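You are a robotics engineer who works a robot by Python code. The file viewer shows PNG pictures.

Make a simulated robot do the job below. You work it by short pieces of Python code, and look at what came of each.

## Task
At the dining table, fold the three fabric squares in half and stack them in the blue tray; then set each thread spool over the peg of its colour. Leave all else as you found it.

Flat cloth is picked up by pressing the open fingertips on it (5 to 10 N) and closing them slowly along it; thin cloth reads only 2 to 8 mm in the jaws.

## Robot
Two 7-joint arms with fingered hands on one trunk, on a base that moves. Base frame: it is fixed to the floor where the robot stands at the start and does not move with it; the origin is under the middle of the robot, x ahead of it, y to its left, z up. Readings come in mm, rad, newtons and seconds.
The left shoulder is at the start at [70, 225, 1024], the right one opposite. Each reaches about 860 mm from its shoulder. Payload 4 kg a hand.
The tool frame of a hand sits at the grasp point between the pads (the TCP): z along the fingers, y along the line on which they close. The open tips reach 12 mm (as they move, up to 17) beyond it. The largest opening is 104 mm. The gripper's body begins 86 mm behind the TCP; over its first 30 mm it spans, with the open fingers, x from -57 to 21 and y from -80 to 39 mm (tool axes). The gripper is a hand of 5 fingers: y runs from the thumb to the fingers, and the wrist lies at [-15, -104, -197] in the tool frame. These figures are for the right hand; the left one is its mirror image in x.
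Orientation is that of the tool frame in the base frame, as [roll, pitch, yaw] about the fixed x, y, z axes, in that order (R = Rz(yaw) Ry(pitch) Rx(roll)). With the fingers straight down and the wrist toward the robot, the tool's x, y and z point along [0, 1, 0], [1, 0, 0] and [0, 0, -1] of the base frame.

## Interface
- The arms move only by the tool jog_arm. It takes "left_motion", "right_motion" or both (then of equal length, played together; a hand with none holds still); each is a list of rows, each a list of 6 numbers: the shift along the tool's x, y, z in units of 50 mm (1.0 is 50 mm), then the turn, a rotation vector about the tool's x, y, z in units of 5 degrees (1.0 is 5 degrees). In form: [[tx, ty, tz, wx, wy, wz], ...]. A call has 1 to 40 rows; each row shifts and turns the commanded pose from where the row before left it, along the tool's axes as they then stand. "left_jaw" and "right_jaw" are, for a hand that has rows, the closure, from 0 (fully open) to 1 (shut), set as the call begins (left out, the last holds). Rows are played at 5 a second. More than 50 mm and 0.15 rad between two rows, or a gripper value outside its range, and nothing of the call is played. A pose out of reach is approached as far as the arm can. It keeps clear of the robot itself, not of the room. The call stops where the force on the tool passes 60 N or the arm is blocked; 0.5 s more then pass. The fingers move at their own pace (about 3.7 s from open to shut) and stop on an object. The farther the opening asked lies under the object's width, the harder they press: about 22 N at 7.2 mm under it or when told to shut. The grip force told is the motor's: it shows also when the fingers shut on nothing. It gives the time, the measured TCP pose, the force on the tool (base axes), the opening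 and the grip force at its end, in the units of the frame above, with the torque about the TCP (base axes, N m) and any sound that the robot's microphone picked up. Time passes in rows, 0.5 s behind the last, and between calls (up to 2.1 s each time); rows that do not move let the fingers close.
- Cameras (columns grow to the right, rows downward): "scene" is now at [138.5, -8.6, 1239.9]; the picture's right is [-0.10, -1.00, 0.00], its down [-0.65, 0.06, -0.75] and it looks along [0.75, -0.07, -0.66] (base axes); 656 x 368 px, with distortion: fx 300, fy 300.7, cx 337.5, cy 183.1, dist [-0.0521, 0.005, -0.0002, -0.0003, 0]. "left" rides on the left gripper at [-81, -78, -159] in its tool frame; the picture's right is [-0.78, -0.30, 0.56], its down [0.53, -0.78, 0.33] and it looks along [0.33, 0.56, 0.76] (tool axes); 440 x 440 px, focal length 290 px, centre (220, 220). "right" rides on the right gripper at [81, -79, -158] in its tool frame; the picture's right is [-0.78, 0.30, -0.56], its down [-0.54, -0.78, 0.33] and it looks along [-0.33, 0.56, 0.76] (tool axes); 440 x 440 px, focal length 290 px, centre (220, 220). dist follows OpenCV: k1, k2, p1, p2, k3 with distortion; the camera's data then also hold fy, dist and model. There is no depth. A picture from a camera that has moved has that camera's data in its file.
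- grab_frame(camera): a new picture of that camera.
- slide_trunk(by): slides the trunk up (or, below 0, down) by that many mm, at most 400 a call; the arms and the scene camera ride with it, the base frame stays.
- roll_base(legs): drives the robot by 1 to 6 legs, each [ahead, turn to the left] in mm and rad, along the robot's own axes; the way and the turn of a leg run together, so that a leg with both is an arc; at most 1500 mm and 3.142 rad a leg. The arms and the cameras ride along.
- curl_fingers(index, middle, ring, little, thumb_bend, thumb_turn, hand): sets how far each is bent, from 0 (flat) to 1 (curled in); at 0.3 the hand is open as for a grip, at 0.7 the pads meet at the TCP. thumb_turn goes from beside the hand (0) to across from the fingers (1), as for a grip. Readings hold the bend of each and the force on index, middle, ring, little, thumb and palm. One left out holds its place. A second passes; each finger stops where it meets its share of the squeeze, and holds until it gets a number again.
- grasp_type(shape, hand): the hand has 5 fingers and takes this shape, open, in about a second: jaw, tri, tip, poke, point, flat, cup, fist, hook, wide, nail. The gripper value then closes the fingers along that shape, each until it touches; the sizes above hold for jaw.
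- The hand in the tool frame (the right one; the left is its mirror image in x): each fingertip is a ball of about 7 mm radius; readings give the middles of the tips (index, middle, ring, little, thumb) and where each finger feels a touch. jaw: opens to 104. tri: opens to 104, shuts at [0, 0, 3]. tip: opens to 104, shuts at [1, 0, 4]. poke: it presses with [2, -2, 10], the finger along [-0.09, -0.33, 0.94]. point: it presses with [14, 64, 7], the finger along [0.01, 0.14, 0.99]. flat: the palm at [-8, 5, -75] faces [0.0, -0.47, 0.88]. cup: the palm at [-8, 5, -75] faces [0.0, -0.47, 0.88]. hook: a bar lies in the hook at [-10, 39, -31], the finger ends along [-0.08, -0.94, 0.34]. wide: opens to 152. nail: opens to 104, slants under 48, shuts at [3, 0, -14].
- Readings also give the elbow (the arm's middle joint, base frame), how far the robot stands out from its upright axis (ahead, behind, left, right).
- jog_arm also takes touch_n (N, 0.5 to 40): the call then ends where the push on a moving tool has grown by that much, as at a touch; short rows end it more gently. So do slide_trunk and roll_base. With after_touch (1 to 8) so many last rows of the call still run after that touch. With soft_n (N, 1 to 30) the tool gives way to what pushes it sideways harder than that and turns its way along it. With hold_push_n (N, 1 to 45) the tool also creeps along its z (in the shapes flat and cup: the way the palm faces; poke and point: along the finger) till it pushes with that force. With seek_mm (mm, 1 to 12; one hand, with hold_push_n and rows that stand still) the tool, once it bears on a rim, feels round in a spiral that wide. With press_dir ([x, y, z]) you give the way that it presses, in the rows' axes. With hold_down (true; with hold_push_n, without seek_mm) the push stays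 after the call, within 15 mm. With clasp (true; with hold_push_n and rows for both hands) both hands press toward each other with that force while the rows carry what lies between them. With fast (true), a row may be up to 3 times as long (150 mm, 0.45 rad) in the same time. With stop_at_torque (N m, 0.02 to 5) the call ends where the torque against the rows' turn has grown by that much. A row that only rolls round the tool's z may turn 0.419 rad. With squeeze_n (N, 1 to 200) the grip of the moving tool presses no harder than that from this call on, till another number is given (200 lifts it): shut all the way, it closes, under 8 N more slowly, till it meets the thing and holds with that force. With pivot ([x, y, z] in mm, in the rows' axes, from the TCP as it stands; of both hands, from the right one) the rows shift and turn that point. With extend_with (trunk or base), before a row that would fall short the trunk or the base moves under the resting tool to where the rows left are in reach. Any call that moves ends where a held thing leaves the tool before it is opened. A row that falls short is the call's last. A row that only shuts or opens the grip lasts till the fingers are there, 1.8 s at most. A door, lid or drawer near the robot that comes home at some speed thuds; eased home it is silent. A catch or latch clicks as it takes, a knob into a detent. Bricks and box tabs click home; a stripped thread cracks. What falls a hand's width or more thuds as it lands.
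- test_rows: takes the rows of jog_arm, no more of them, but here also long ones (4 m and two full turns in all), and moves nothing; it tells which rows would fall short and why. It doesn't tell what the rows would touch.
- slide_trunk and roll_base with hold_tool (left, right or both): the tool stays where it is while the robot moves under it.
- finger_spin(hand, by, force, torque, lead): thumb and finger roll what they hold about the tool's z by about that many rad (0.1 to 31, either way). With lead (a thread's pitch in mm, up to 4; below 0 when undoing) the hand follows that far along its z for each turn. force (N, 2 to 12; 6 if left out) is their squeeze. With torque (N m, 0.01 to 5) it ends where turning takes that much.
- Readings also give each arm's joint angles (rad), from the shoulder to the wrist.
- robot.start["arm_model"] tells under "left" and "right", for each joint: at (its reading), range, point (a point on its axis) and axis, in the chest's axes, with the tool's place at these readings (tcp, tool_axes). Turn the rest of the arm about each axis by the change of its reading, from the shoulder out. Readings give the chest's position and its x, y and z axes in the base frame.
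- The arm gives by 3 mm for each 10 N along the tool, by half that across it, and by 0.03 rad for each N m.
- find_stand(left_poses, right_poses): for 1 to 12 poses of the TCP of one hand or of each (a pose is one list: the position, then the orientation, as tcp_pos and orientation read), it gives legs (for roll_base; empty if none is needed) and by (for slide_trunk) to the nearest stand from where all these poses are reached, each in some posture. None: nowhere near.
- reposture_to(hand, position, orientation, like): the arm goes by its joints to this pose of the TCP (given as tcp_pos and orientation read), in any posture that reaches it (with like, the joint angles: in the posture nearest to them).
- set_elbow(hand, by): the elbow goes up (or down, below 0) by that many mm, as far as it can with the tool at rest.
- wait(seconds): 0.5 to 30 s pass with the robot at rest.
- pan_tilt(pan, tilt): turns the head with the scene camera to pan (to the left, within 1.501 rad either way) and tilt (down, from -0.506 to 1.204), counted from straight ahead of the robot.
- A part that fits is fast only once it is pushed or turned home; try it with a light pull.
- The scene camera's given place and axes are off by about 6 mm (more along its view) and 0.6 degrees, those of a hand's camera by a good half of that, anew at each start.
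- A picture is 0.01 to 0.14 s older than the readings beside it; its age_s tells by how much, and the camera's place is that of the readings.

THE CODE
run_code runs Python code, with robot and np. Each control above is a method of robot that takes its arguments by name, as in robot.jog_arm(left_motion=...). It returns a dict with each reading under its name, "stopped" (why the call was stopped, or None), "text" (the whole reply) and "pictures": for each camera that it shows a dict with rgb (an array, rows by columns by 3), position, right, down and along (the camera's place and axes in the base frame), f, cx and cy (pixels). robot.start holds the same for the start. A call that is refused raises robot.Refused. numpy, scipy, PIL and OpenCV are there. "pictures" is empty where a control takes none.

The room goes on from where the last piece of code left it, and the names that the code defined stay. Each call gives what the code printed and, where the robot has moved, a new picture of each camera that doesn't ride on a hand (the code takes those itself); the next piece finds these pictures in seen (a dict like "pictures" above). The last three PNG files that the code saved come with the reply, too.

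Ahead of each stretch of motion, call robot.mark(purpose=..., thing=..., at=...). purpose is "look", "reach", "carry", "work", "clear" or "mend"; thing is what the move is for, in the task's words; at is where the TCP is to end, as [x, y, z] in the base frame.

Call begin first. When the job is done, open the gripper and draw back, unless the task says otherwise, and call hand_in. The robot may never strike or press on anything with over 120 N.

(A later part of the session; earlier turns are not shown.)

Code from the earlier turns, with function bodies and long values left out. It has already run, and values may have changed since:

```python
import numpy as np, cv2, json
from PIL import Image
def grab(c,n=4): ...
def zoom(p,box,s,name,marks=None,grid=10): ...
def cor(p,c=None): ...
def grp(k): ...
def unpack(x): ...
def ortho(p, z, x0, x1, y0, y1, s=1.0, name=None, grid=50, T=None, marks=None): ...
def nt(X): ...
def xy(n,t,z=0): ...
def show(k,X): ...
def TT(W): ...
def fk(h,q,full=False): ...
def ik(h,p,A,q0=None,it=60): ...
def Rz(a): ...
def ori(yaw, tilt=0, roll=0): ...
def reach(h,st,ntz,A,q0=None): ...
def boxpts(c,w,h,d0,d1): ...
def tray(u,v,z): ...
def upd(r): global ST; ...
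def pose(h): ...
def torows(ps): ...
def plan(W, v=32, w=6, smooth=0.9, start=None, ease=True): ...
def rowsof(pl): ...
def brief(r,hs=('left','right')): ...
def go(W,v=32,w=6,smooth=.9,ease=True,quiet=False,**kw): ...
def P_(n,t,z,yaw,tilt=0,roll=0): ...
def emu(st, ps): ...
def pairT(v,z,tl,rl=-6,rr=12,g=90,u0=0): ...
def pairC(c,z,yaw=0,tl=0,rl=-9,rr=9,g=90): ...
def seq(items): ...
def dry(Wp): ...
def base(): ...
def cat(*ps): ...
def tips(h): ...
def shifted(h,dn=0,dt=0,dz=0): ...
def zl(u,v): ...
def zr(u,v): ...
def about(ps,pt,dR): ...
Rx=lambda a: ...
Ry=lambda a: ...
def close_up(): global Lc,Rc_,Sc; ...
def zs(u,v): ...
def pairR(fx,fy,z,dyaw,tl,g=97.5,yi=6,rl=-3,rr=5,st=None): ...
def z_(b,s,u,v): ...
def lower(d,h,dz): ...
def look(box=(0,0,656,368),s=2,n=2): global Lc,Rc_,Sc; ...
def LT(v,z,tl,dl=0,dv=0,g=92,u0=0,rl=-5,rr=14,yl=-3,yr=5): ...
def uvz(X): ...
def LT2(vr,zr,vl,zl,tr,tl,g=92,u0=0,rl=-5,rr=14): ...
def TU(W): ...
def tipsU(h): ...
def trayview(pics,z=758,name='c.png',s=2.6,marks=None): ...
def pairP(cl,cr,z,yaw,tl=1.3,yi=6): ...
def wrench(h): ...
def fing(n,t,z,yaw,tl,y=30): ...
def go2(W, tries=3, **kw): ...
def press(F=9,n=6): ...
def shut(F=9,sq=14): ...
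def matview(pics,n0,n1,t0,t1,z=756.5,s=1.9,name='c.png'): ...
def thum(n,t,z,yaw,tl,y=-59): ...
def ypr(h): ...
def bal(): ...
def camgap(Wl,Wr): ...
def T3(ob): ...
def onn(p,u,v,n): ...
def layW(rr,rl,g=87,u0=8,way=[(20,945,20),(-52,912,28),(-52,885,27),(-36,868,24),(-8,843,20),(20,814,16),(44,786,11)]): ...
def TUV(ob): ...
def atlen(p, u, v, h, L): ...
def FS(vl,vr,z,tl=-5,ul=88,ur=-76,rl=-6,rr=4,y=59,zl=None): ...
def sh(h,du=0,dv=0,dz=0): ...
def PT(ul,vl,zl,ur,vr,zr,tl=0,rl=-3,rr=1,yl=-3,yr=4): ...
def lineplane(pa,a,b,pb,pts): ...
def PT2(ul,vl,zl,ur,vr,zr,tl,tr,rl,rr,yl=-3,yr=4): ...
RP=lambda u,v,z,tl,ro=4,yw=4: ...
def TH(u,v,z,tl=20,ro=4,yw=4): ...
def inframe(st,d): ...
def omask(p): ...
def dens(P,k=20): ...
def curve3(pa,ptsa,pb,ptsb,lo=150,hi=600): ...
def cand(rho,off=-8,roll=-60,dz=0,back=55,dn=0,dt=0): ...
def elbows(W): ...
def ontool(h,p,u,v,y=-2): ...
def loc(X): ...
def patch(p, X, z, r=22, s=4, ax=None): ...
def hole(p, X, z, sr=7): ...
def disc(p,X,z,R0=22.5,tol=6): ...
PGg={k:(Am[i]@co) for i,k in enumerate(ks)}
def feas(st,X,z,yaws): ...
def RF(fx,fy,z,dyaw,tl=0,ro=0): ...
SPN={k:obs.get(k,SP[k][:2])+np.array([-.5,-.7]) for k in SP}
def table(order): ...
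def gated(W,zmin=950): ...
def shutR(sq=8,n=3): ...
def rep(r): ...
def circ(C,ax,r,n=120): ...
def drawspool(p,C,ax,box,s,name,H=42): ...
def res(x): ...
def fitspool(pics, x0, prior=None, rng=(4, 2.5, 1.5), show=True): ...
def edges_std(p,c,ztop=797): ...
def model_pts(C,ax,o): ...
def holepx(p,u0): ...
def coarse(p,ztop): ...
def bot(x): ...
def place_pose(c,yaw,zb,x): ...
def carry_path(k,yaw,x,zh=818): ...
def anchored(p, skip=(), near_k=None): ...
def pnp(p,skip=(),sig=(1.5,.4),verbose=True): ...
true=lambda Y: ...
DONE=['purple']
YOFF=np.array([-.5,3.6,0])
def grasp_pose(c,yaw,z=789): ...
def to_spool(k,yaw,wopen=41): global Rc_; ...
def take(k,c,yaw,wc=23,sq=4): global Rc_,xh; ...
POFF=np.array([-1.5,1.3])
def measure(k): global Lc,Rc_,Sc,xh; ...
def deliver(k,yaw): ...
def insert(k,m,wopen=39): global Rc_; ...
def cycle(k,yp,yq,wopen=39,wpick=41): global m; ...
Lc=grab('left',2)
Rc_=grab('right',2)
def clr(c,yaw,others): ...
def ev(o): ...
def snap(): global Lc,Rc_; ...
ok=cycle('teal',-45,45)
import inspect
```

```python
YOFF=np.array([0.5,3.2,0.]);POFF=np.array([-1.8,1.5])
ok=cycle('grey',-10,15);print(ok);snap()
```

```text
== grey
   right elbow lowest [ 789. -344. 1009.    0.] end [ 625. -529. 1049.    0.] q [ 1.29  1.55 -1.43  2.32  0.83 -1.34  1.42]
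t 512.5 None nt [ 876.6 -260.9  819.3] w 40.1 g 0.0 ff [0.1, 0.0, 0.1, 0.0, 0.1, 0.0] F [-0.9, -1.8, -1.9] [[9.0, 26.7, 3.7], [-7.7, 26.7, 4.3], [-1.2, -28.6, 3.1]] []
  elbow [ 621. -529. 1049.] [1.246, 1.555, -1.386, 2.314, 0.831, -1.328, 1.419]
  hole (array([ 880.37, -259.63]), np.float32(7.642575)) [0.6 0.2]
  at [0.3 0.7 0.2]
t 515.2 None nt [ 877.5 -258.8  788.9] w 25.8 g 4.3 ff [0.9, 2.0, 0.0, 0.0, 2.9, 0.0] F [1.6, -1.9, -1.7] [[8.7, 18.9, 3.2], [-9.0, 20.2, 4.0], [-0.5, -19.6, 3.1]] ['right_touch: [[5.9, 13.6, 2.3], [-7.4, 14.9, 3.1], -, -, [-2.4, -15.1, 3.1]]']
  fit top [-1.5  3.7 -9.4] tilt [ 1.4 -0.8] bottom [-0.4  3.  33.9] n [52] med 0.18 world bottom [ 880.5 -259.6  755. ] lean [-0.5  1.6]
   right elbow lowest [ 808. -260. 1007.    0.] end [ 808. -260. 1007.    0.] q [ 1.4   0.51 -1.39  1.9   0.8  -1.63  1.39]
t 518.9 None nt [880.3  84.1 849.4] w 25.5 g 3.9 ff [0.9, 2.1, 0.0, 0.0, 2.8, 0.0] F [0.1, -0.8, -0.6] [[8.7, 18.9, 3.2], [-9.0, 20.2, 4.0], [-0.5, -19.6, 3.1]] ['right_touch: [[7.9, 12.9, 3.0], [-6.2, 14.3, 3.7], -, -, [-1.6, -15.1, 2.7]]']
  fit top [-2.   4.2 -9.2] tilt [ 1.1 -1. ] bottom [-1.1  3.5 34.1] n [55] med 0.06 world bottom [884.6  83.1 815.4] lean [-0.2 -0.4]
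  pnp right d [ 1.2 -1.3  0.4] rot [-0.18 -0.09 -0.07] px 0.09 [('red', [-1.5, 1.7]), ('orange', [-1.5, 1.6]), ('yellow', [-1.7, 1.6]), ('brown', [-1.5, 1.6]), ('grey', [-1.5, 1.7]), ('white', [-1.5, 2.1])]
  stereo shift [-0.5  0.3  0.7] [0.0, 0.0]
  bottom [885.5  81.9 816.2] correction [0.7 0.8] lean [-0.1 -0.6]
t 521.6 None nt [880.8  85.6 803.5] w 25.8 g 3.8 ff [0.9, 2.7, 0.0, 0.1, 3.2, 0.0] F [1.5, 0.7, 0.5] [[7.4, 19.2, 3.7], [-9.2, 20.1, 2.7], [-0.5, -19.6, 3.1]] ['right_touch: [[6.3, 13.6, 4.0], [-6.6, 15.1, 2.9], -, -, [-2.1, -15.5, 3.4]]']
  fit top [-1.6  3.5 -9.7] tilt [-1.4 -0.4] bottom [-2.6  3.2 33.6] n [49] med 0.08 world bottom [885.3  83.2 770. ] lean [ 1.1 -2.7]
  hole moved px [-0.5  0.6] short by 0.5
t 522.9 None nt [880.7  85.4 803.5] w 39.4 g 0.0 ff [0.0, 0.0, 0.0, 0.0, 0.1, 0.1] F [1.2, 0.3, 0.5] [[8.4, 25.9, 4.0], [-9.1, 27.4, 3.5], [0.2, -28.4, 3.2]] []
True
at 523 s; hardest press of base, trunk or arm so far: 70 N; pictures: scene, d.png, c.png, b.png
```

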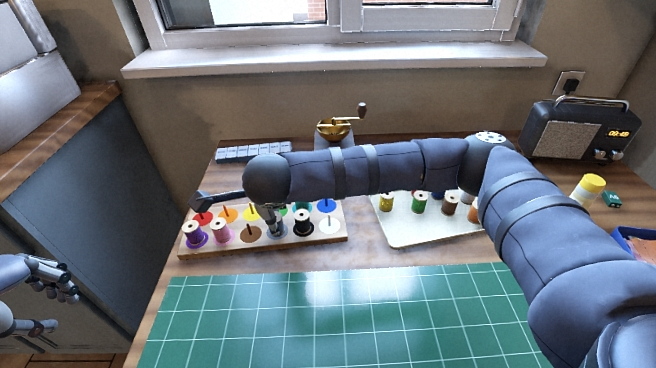

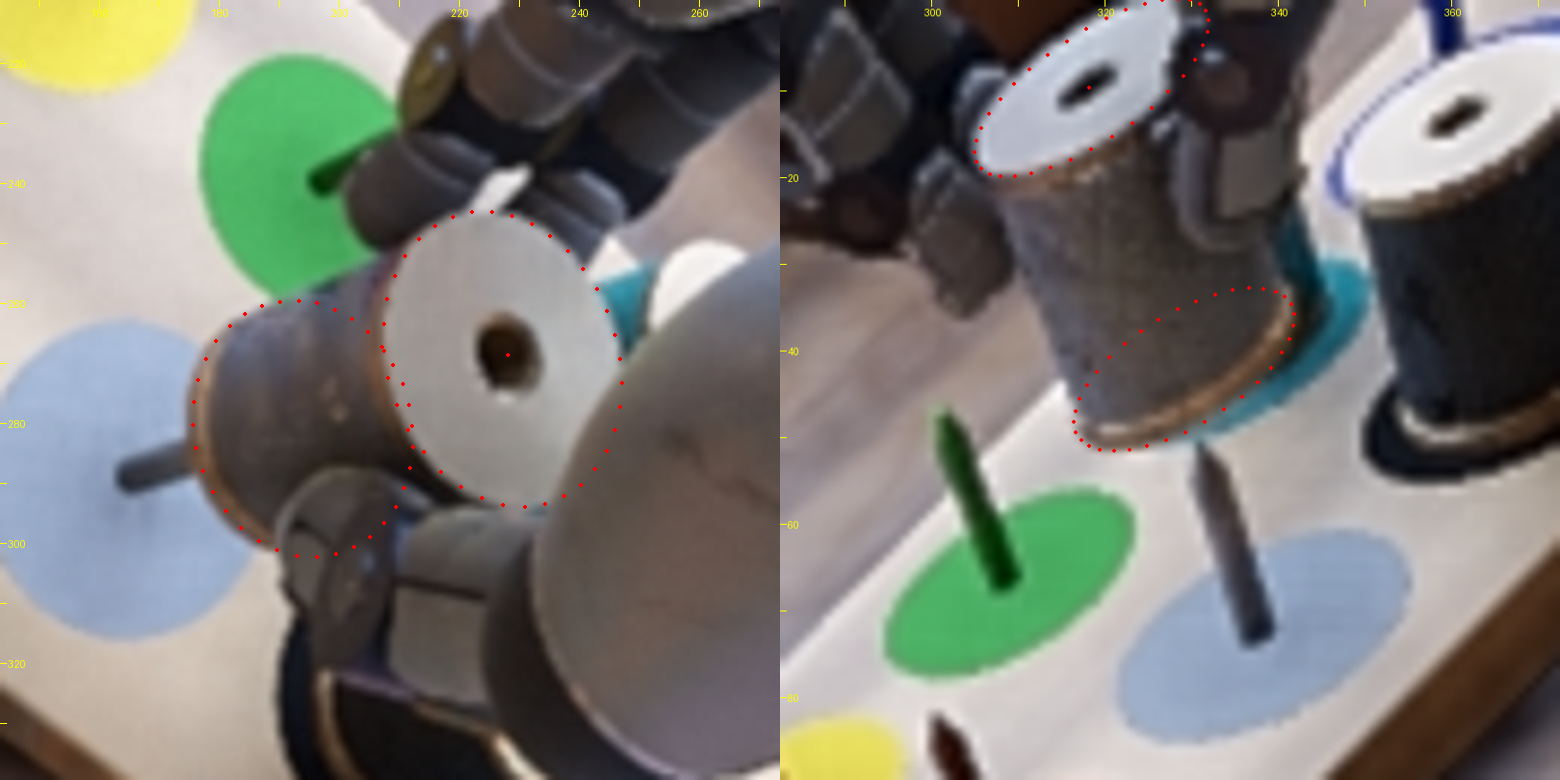

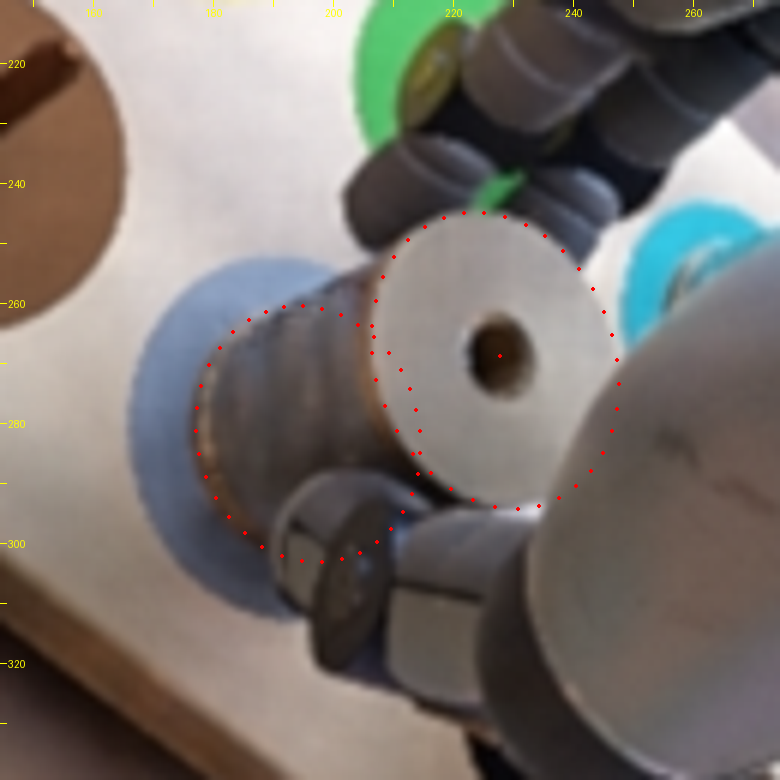

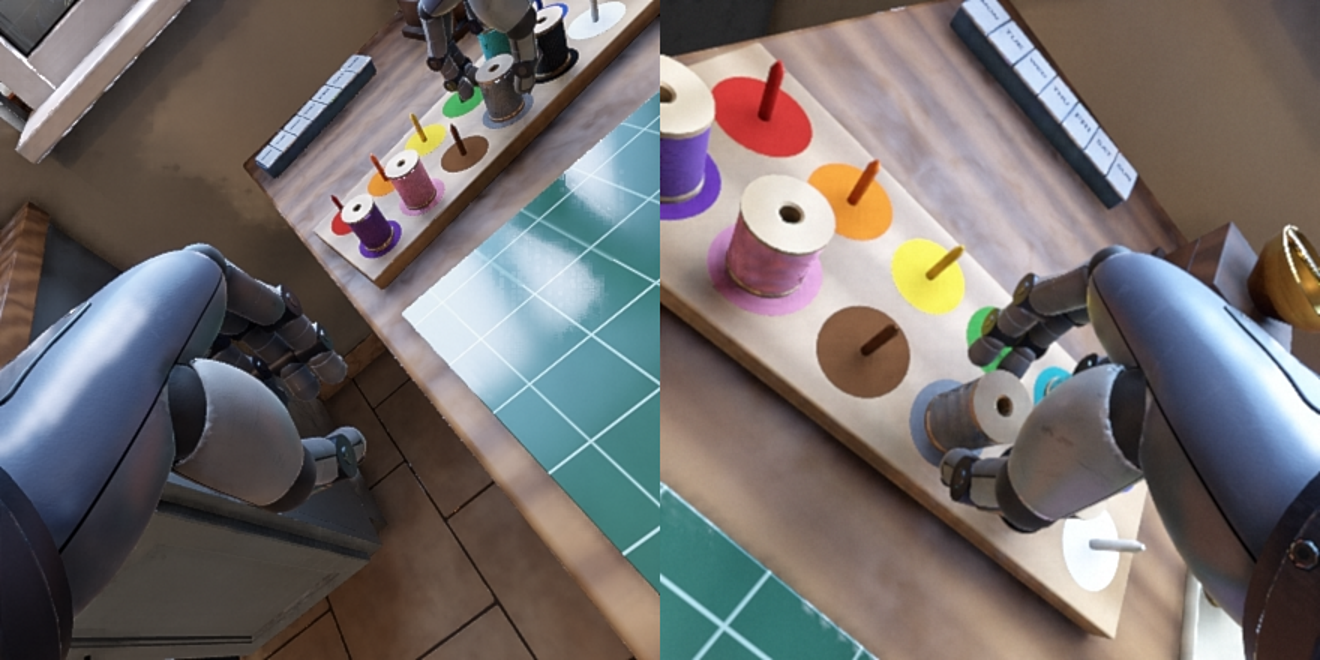

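```python
ok=cycle('white',35,0);print(ok);snap()
```

```text
== white
   right elbow lowest [ 807. -261. 1003.    0.] end [ 598. -540. 1058.    0.] q [ 1.29  1.64 -1.42  1.68  1.75 -0.81 -0.29]
t 526.8 None nt [ 963.8 -366.1  819.3] w 41.1 g 0.1 ff [0.0, 0.0, 0.0, 0.1, 0.0, 0.1] F [0.7, 0.3, -1.2] [[8.2, 26.8, 3.6], [-8.8, 27.9, 3.1], [0.2, -28.4, 3.2]] []
  elbow [ 595. -539. 1059.] [1.234, 1.646, -1.37, 1.676, 1.759, -0.803, -0.291]
  hole (array([ 966.97, -361.05]), np.float32(8.521703)) [-0.8  2.2]
  at [-0.2  0.4  0.9]
t 529.6 None nt [ 964.5 -363.   789.6] w 27.5 g 3.5 ff [0.9, 1.4, 0.0, 0.0, 2.2, 0.1] F [0.7, 0.4, -0.3] [[9.1, 19.4, 3.2], [-8.9, 21.3, 2.9], [0.4, -19.8, 3.1]] ['right_touch: [[6.3, 14.5, 3.3], [-7.7, 15.1, 2.8], -, -, [-1.1, -14.7, 3.5]]']
  fit top [-0.5  4.  -9.3] tilt [ 2.2 -0.8] bottom [ 1.2  3.4 34. ] n [47] med 0.13 world bottom [ 966.6 -360.3  755.6] lean [-1.8  1.1]
   right elbow lowest [ 789. -342. 1002.    0.] end [ 789. -342. 1002.    0.] q [ 1.35  0.76 -1.33  2.08  0.8  -1.77  1.52]
t 533.4 None nt [891.5 -27.2 851.6] w 27.5 g 3.6 ff [1.1, 1.9, 0.0, 0.0, 2.8, 0.0] F [0.4, 0.1, -1.9] [[9.1, 19.4, 3.2], [-9.6, 20.5, 2.6], [0.4, -19.8, 3.1]] ['right_touch: [[6.3, 14.2, 3.4], [-8.2, 15.1, 2.8], -, -, [-0.6, -13.8, 3.6]]']
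  fit top [-0.1  4.3 -8.9] tilt [ 2.3 -1. ] bottom [ 1.6  3.5 34.4] n [53] med 0.11 world bottom [895.4 -26.8 817.3] lean [-0.3  0.1]
  pnp right d [ 0.3 -0.4  0.2] rot [ 0.   -0.05 -0.01] px 0.08 [('green', [-0.6, 0.4]), ('blue', [-0.6, 0.4]), ('white', [-0.5, 0.5])]
  bottom [895.8 -27.2 817.5] correction [ 0.1 -1.4] lean [-0.2  0.1]
t 536.0 None nt [891.7 -28.5 803.9] w 27.9 g 4.5 ff [0.9, 1.8, 0.1, 0.1, 2.6, 0.1] F [0.7, -1.8, 0.8] [[9.1, 19.4, 3.2], [-9.6, 20.5, 2.6], [1.1, -20.1, 2.4]] ['right_touch: [[5.8, 13.8, 1.9], [-8.2, 14.8, 2.9], -, -, [-0.6, -14.7, 3.5]]']
  fit top [ 0.3  4.5 -8.8] tilt [ 2.  -1.5] bottom [ 1.8  3.4 34.5] n [56] med 0.12 world bottom [895.5 -27.9 769.4] lean [-0.7  0. ]
  hole moved px [-0.6 -0.7] short by -0.0
t 537.5 None nt [891.5 -28.6 804.2] w 39.1 g 0.1 ff [0.0, 0.0, 0.0, 0.0, 0.1, 0.0] F [0.2, -1.7, 1.0] [[9.2, 27.0, 3.7], [-9.2, 26.0, 2.5], [-0.4, -26.9, 2.9]] []
True
at 538 s; hardest press of base, trunk or arm so far: 70 N; pictures: scene, d.png, c.png, b.png
```

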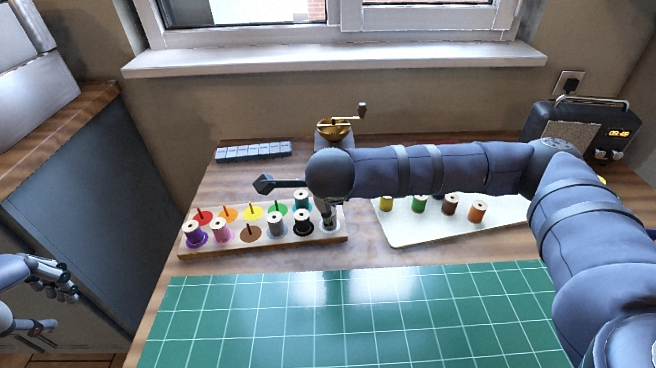

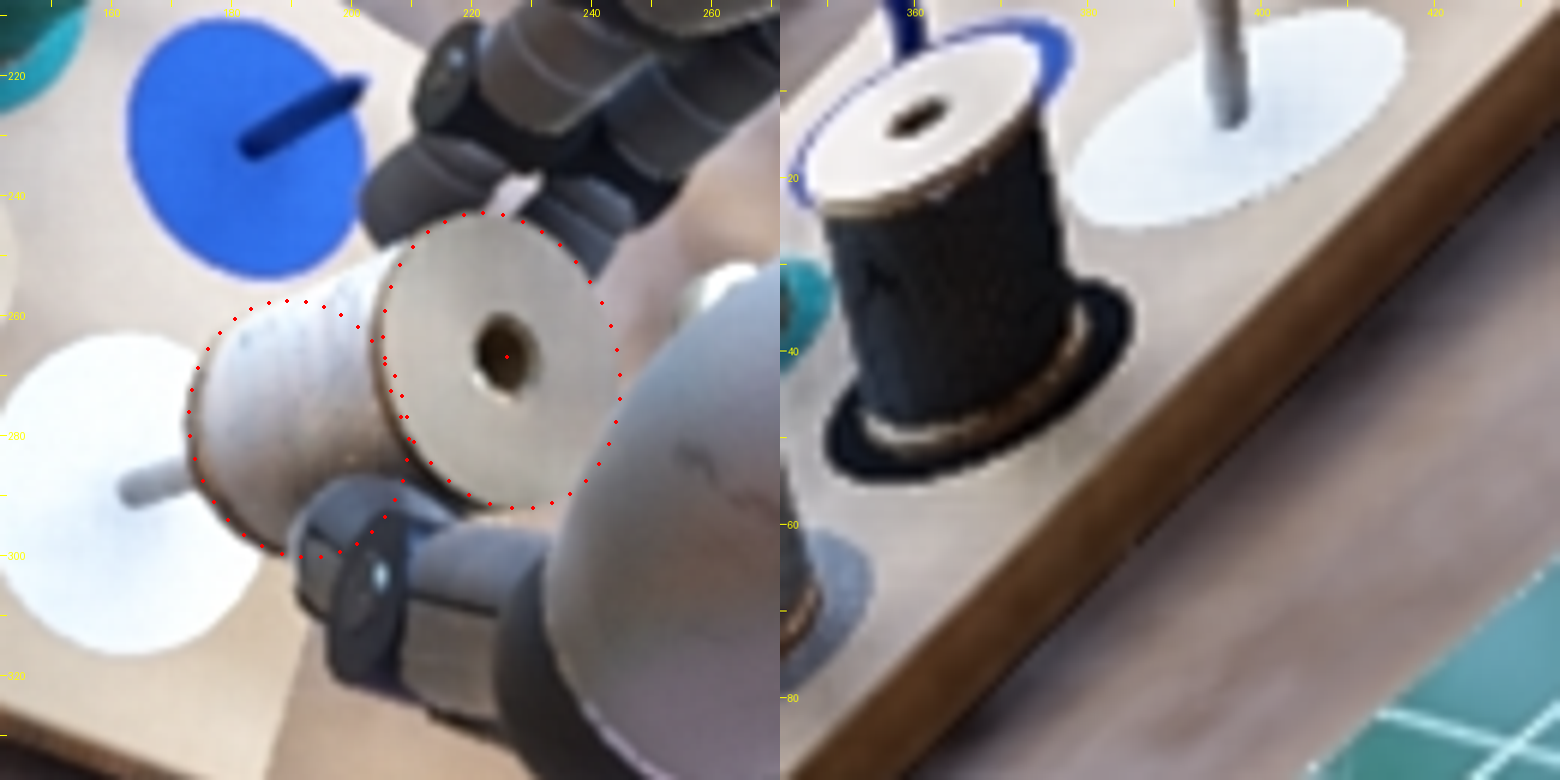

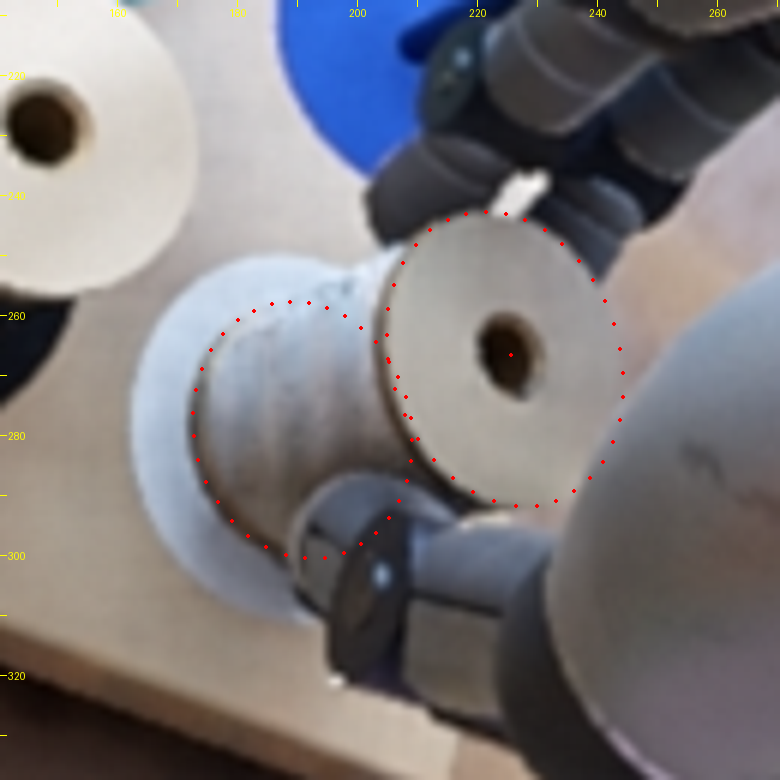

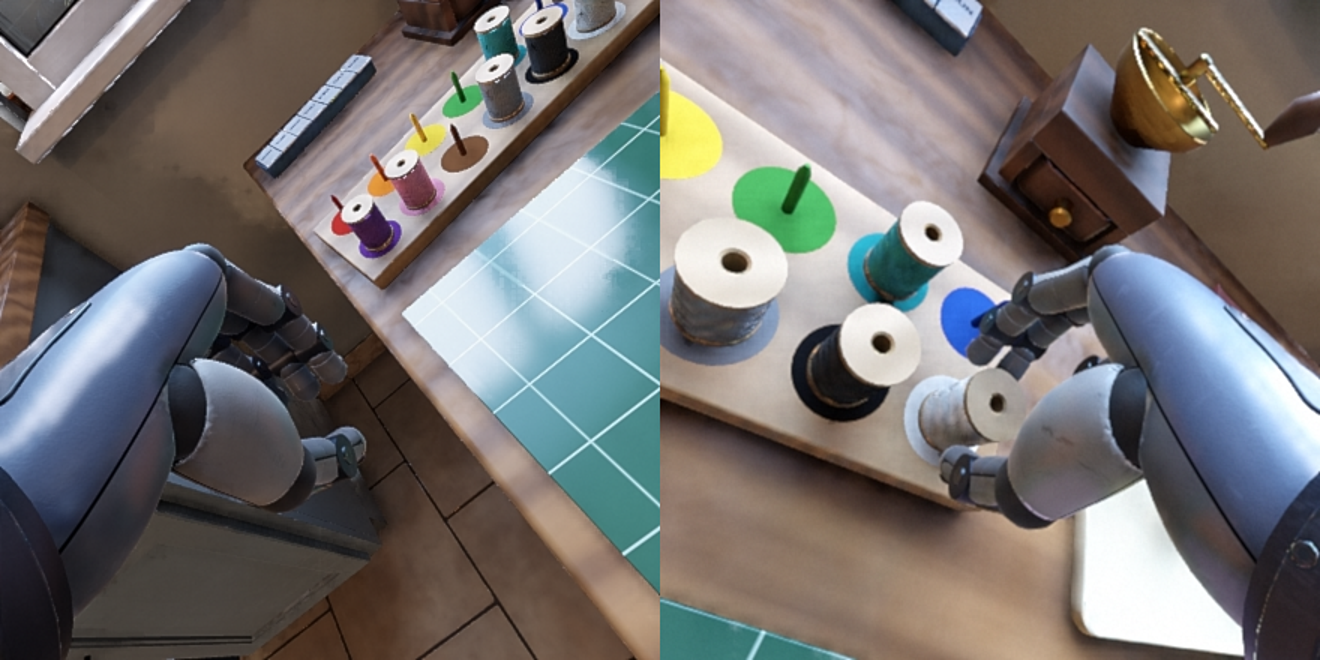

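```python
POFF=np.array([-2.2,1.8])
ok=cycle('green',50,45);print(ok);snap()
```

```text
== green
   right elbow lowest [ 787. -347. 1002.    0.] end [ 644. -518. 1043.    0.] q [ 1.27  1.48 -1.36  1.84  1.64 -0.86 -0.2 ]
t 540.8 None nt [ 943.1 -239.3  820.4] w 41.5 g 0.1 ff [0.0, 0.1, 0.0, 0.0, 0.0, 0.0] F [1.2, -1.5, 1.6] [[9.0, 27.5, 4.4], [-8.6, 26.5, 3.2], [0.2, -29.1, 2.6]] []
  elbow [ 642. -518. 1042.] [1.229, 1.48, -1.314, 1.836, 1.637, -0.86, -0.192]
  hole (array([ 944.55, -234.3 ]), np.float32(8.202408)) [-1.8  1.7]
  at [ 0.1  0.2 -0.2]
t 543.7 None nt [ 943.  -236.9  788.7] w 25.8 g 4.0 ff [1.2, 2.1, 0.0, 0.1, 3.1, 0.0] F [1.8, -0.5, 2.0] [[8.5, 19.4, 3.3], [-8.8, 20.2, 4.3], [1.4, -20.2, 3.9]] ['right_touch: [[5.1, 15.7, 3.9], [-7.3, 13.7, 4.1], -, -, [-1.0, -13.9, 3.5]]']
  fit top [ 0.2  4.3 -9.4] tilt [ 0.3 -1.7] bottom [ 0.4  3.  33.9] n [55] med 0.13 world bottom [ 944.8 -234.3  754.8] lean [-1.1 -1.1]
   right elbow lowest [ 802. -301. 1008.    0.] end [ 802. -301. 1008.    0.] q [ 1.39  0.64 -1.35  1.7   1.03 -1.16  0.68]
t 547.3 None nt [941.   87.4 849.4] w 25.8 g 4.8 ff [1.1, 2.0, 0.1, 0.0, 2.9, 0.1] F [0.4, -1.3, 3.3] [[8.5, 19.4, 3.3], [-8.8, 20.2, 4.3], [1.4, -20.2, 3.9]] ['right_touch: [[4.6, 15.5, 4.5], [-6.8, 13.5, 4.1], -, -, [-0.9, -14.0, 2.5]]']
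  fit top [ 0.4  4.5 -9.1] tilt [-0.7 -1.7] bottom [-0.1  3.2 34.2] n [60] med 0.05 world bottom [944.   90.  815.3] lean [ 0.5 -1. ]
  pnp right d [ 2.7 -1.8  0.1] rot [-0.22 -0.37 -0.08] px 0.16 [('red', [-3.3, 2.5]), ('orange', [-3.2, 2.3]), ('yellow', [-3.3, 2.1]), ('green', [-3.4, 2.1]), ('blue', [-3.5, 2.4]), ('brown', [-3.1, 2.1])]
  stereo shift [-0.1  0.2  0.5] [0.3, 0.3]
  bottom [946.9  88.2 815.7] correction [-0.7 -0.1] lean [ 0.8 -1.3]
t 549.7 None nt [941.5  87.5 803.3] w 26.5 g 4.1 ff [1.7, 1.4, 0.1, 0.0, 3.1, 0.0] F [-1.5, 1.3, -2.6] [[8.5, 19.4, 3.3], [-8.8, 20.2, 4.3], [1.4, -20.2, 3.9]] ['right_touch: [[6.1, 14.3, 3.8], [-6.5, 14.5, 3.8], -, -, [0.3, -14.1, 2.2]]']
  fit top [ 0.4  4.  -9.5] tilt [ 0.2 -0.8] bottom [ 0.5  3.4 33.8] n [56] med 0.24 world bottom [944.3  90.7 769.6] lean [0.6 0.3]
  hole moved px [-0.1  0.7] short by -0.2
t 551.2 None nt [941.5  87.5 803.8] w 38.4 g 0.1 ff [0.0, 0.1, 0.0, 0.0, 0.1, 0.1] F [-1.9, 1.4, -2.9] [[9.2, 26.0, 3.9], [-9.3, 25.4, 3.9], [0.1, -26.2, 3.1]] []
True
at 551 s; hardest press of base, trunk or arm so far: 70 N; pictures: scene, d.png, c.png, b.png
```

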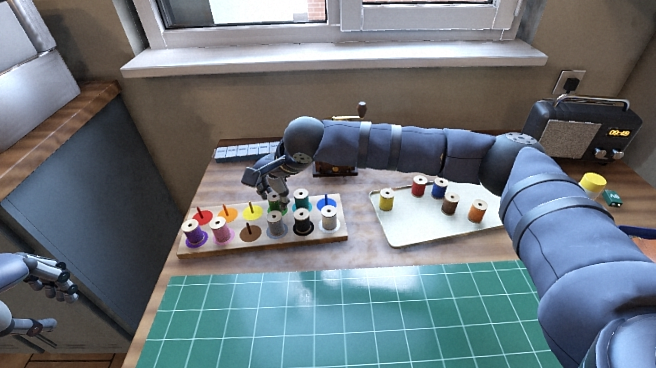

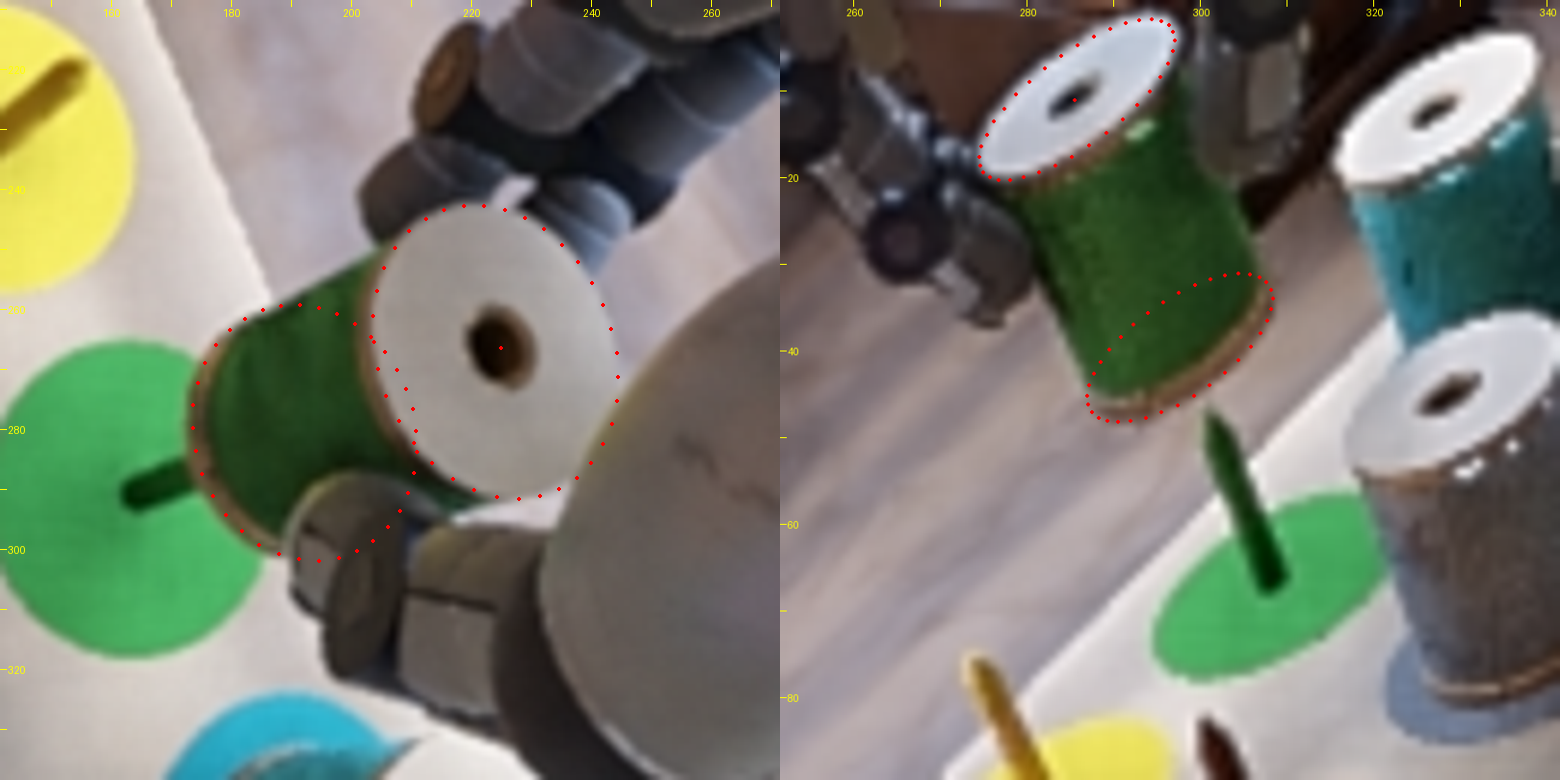

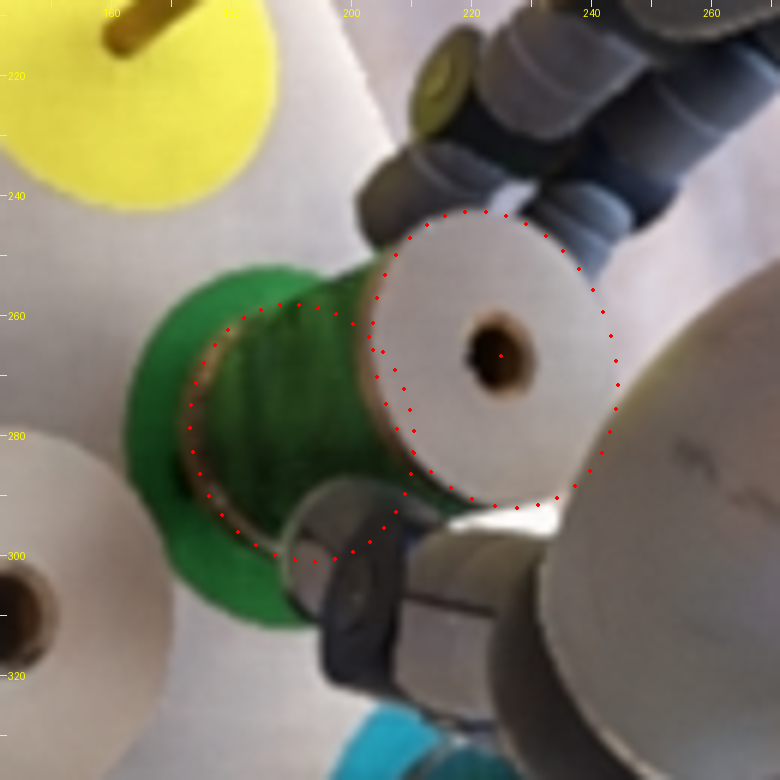

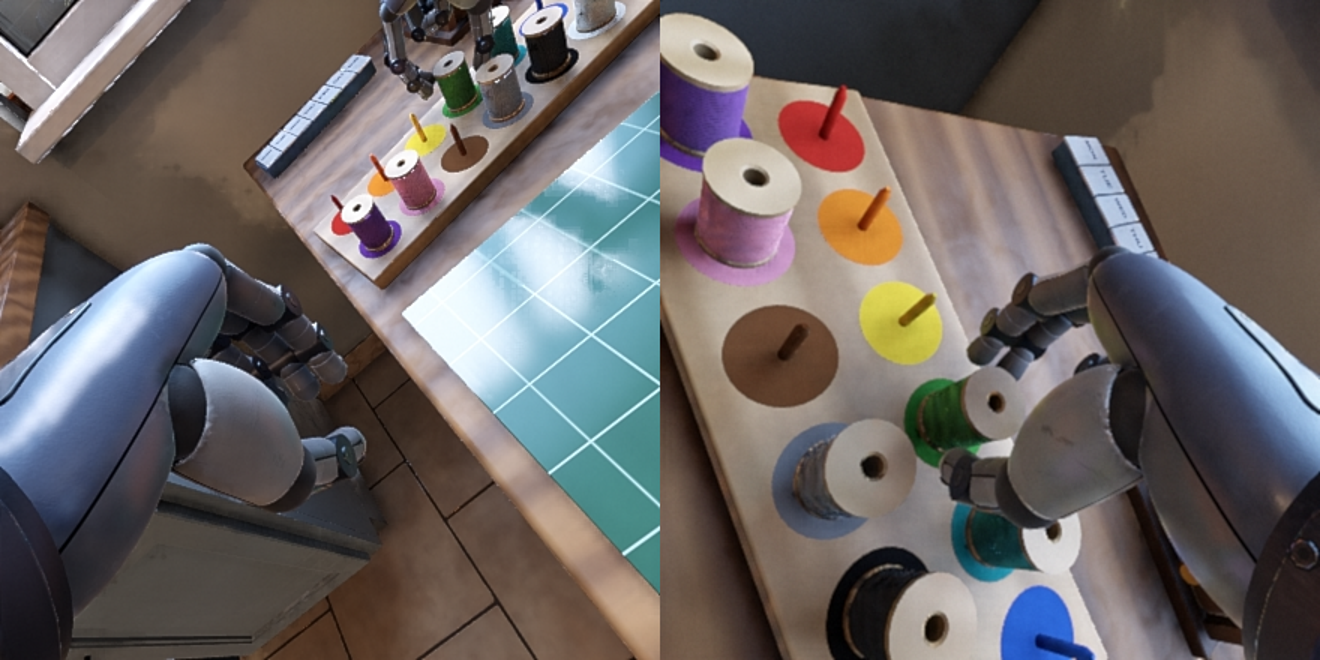

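```python
POFF=np.array([0.,0.]);k='blue'
c=to_spool(k,-40,41)
ok=c is not None and np.linalg.norm(c-SPN[k])<4
print(ok)
if ok:
    ok=take(k,c,-40);print(ok)
if ok:
    m=deliver(k,-35);print(m)
snap()
```

```text
right elbow lowest [ 801. -301. 1001.    0.] end [ 698. -479. 1027.    0.] q [ 1.32  1.27 -1.38  1.87  0.84 -1.6   1.65]
t 555.3 None nt [ 981.5 -294.8  819.5] w 40.1 g 0.1 ff [0.0, 0.0, 0.0, 0.0, 0.0, 0.1] F [-1.4, -0.9, -4.1] [[8.2, 26.9, 3.5], [-7.9, 27.7, 3.9], [-0.2, -27.8, 3.2]] []
  elbow [ 696. -479. 1028.] [1.333, 1.278, -1.398, 1.864, 0.845, -1.595, 1.651]
  hole (array([ 986.61, -295.91]), np.float32(7.6606207)) [-0.2 -0.2]
True
  at [-0.3  0.7 -0.6]
t 557.9 None nt [ 983.6 -293.5  788.6] w 26.9 g 2.5 ff [1.2, 2.0, 0.0, 0.0, 2.8, 0.0] F [-2.2, -1.4, -4.2] [[7.8, 18.9, 4.2], [-8.9, 20.3, 4.0], [0.3, -20.6, 2.3]] ['right_touch: [[5.4, 13.6, 3.9], [-7.8, 15.0, 3.0], -, -, [0.3, -14.9, 2.7]]']
  fit top [ 0.5  0.9 -9.8] tilt [-4.   5.1] bottom [-2.5  4.7 33.2] n [38] med 0.13 world bottom [ 985.5 -298.3  755.4] lean [ 1.2 -6. ]
True
   right elbow lowest [ 804. -298. 1017.    0.] end [ 804. -298. 1017.    0.] q [ 1.43  0.63 -1.37  1.71  0.93 -1.87  1.95]
t 561.5 None nt [955.3 -21.9 849.8] w 26.5 g 3.4 ff [0.5, 2.2, 0.1, 0.0, 2.5, 0.0] F [-0.7, -0.9, -5.5] [[9.0, 19.1, 4.2], [-8.2, 20.0, 4.0], [-0.8, -20.4, 3.9]] ['right_touch: [[5.0, 14.1, 4.1], [-6.5, 15.5, 3.9], -, -, [1.0, -15.1, 3.6]]']
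  fit top [ 0.8  1.6 -9.9] tilt [-1.9  0.1] bottom [-0.7  1.7 33.3] n [45] med 0.2 world bottom [955.4 -19.7 816.5] lean [-2.8  4.7]
  pnp right d [ 0.7  0.2 -0.1] rot [ 0.02 -0.07  0.  ] px 0.02 [('blue', [-0.8, -0.3])]
  bottom [956.1 -19.5 816.4] correction [-0.3 -3.8] lean [-2.7  4.8]
(array([-0.28, -3.79]), np.float64(816.4291803465602))
at 562 s; hardest press of base, trunk or arm so far: 70 N; pictures: scene, c.png, b.png
```

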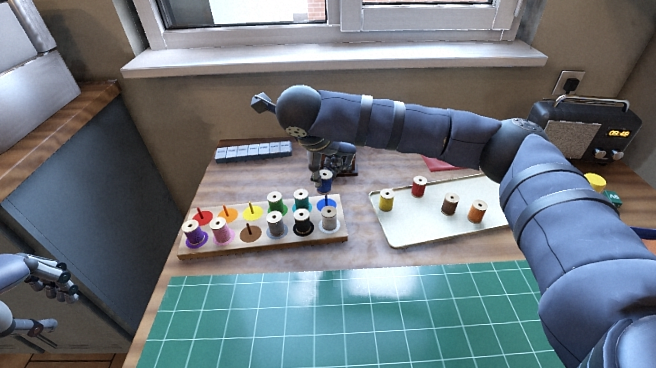

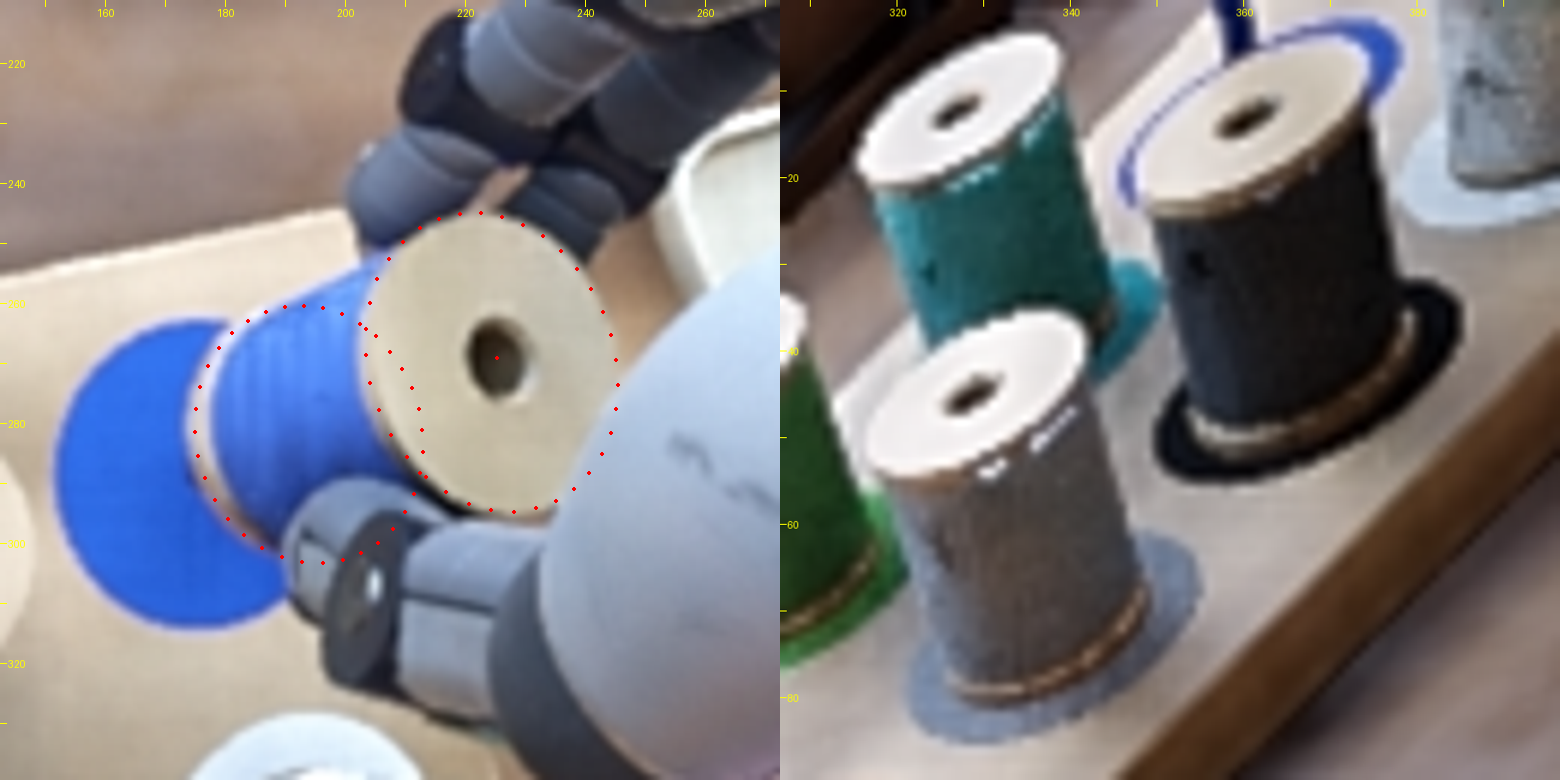

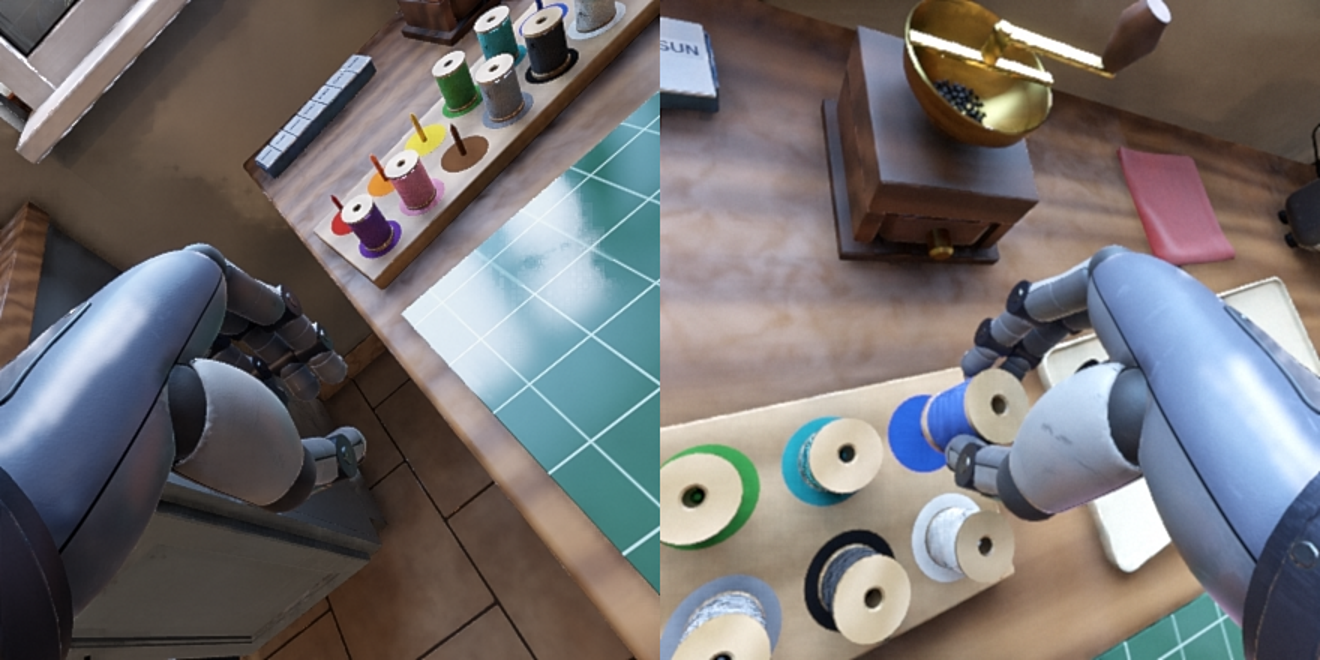

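```python
Rc_=grab('right',6);Sc=grab('scene',6)
for x0 in ([0,3.0,-9.4,0,0],[0.5,2.5,-9.5,0.02,0.0]):
    xx=fitspool([cor(Rc_)],x0,prior=-9.5,rng=(1.3,1.1,1.0))
zoom(Rc_,(160,230,260,320),12,'a.png',grid=10)
```

```text
  fit top [ 0.6  1.7 -9.7] tilt [-1.6  1.2] bottom [-0.6  2.6 33.6] n [35] med 0.13 world bottom [956.1 -20.2 816.2] lean [-1.7  4.4]
  fit top [  0.8   1.8 -10. ] tilt [0.5 1. ] bottom [ 1.1  2.5 33.3] n [26] med 0.16 world bottom [957.1 -18.7 816.6] lean [-0.6  6.2]
at 562 s; hardest press of base, trunk or arm so far: 70 N; pictures: c.png, a.png
```

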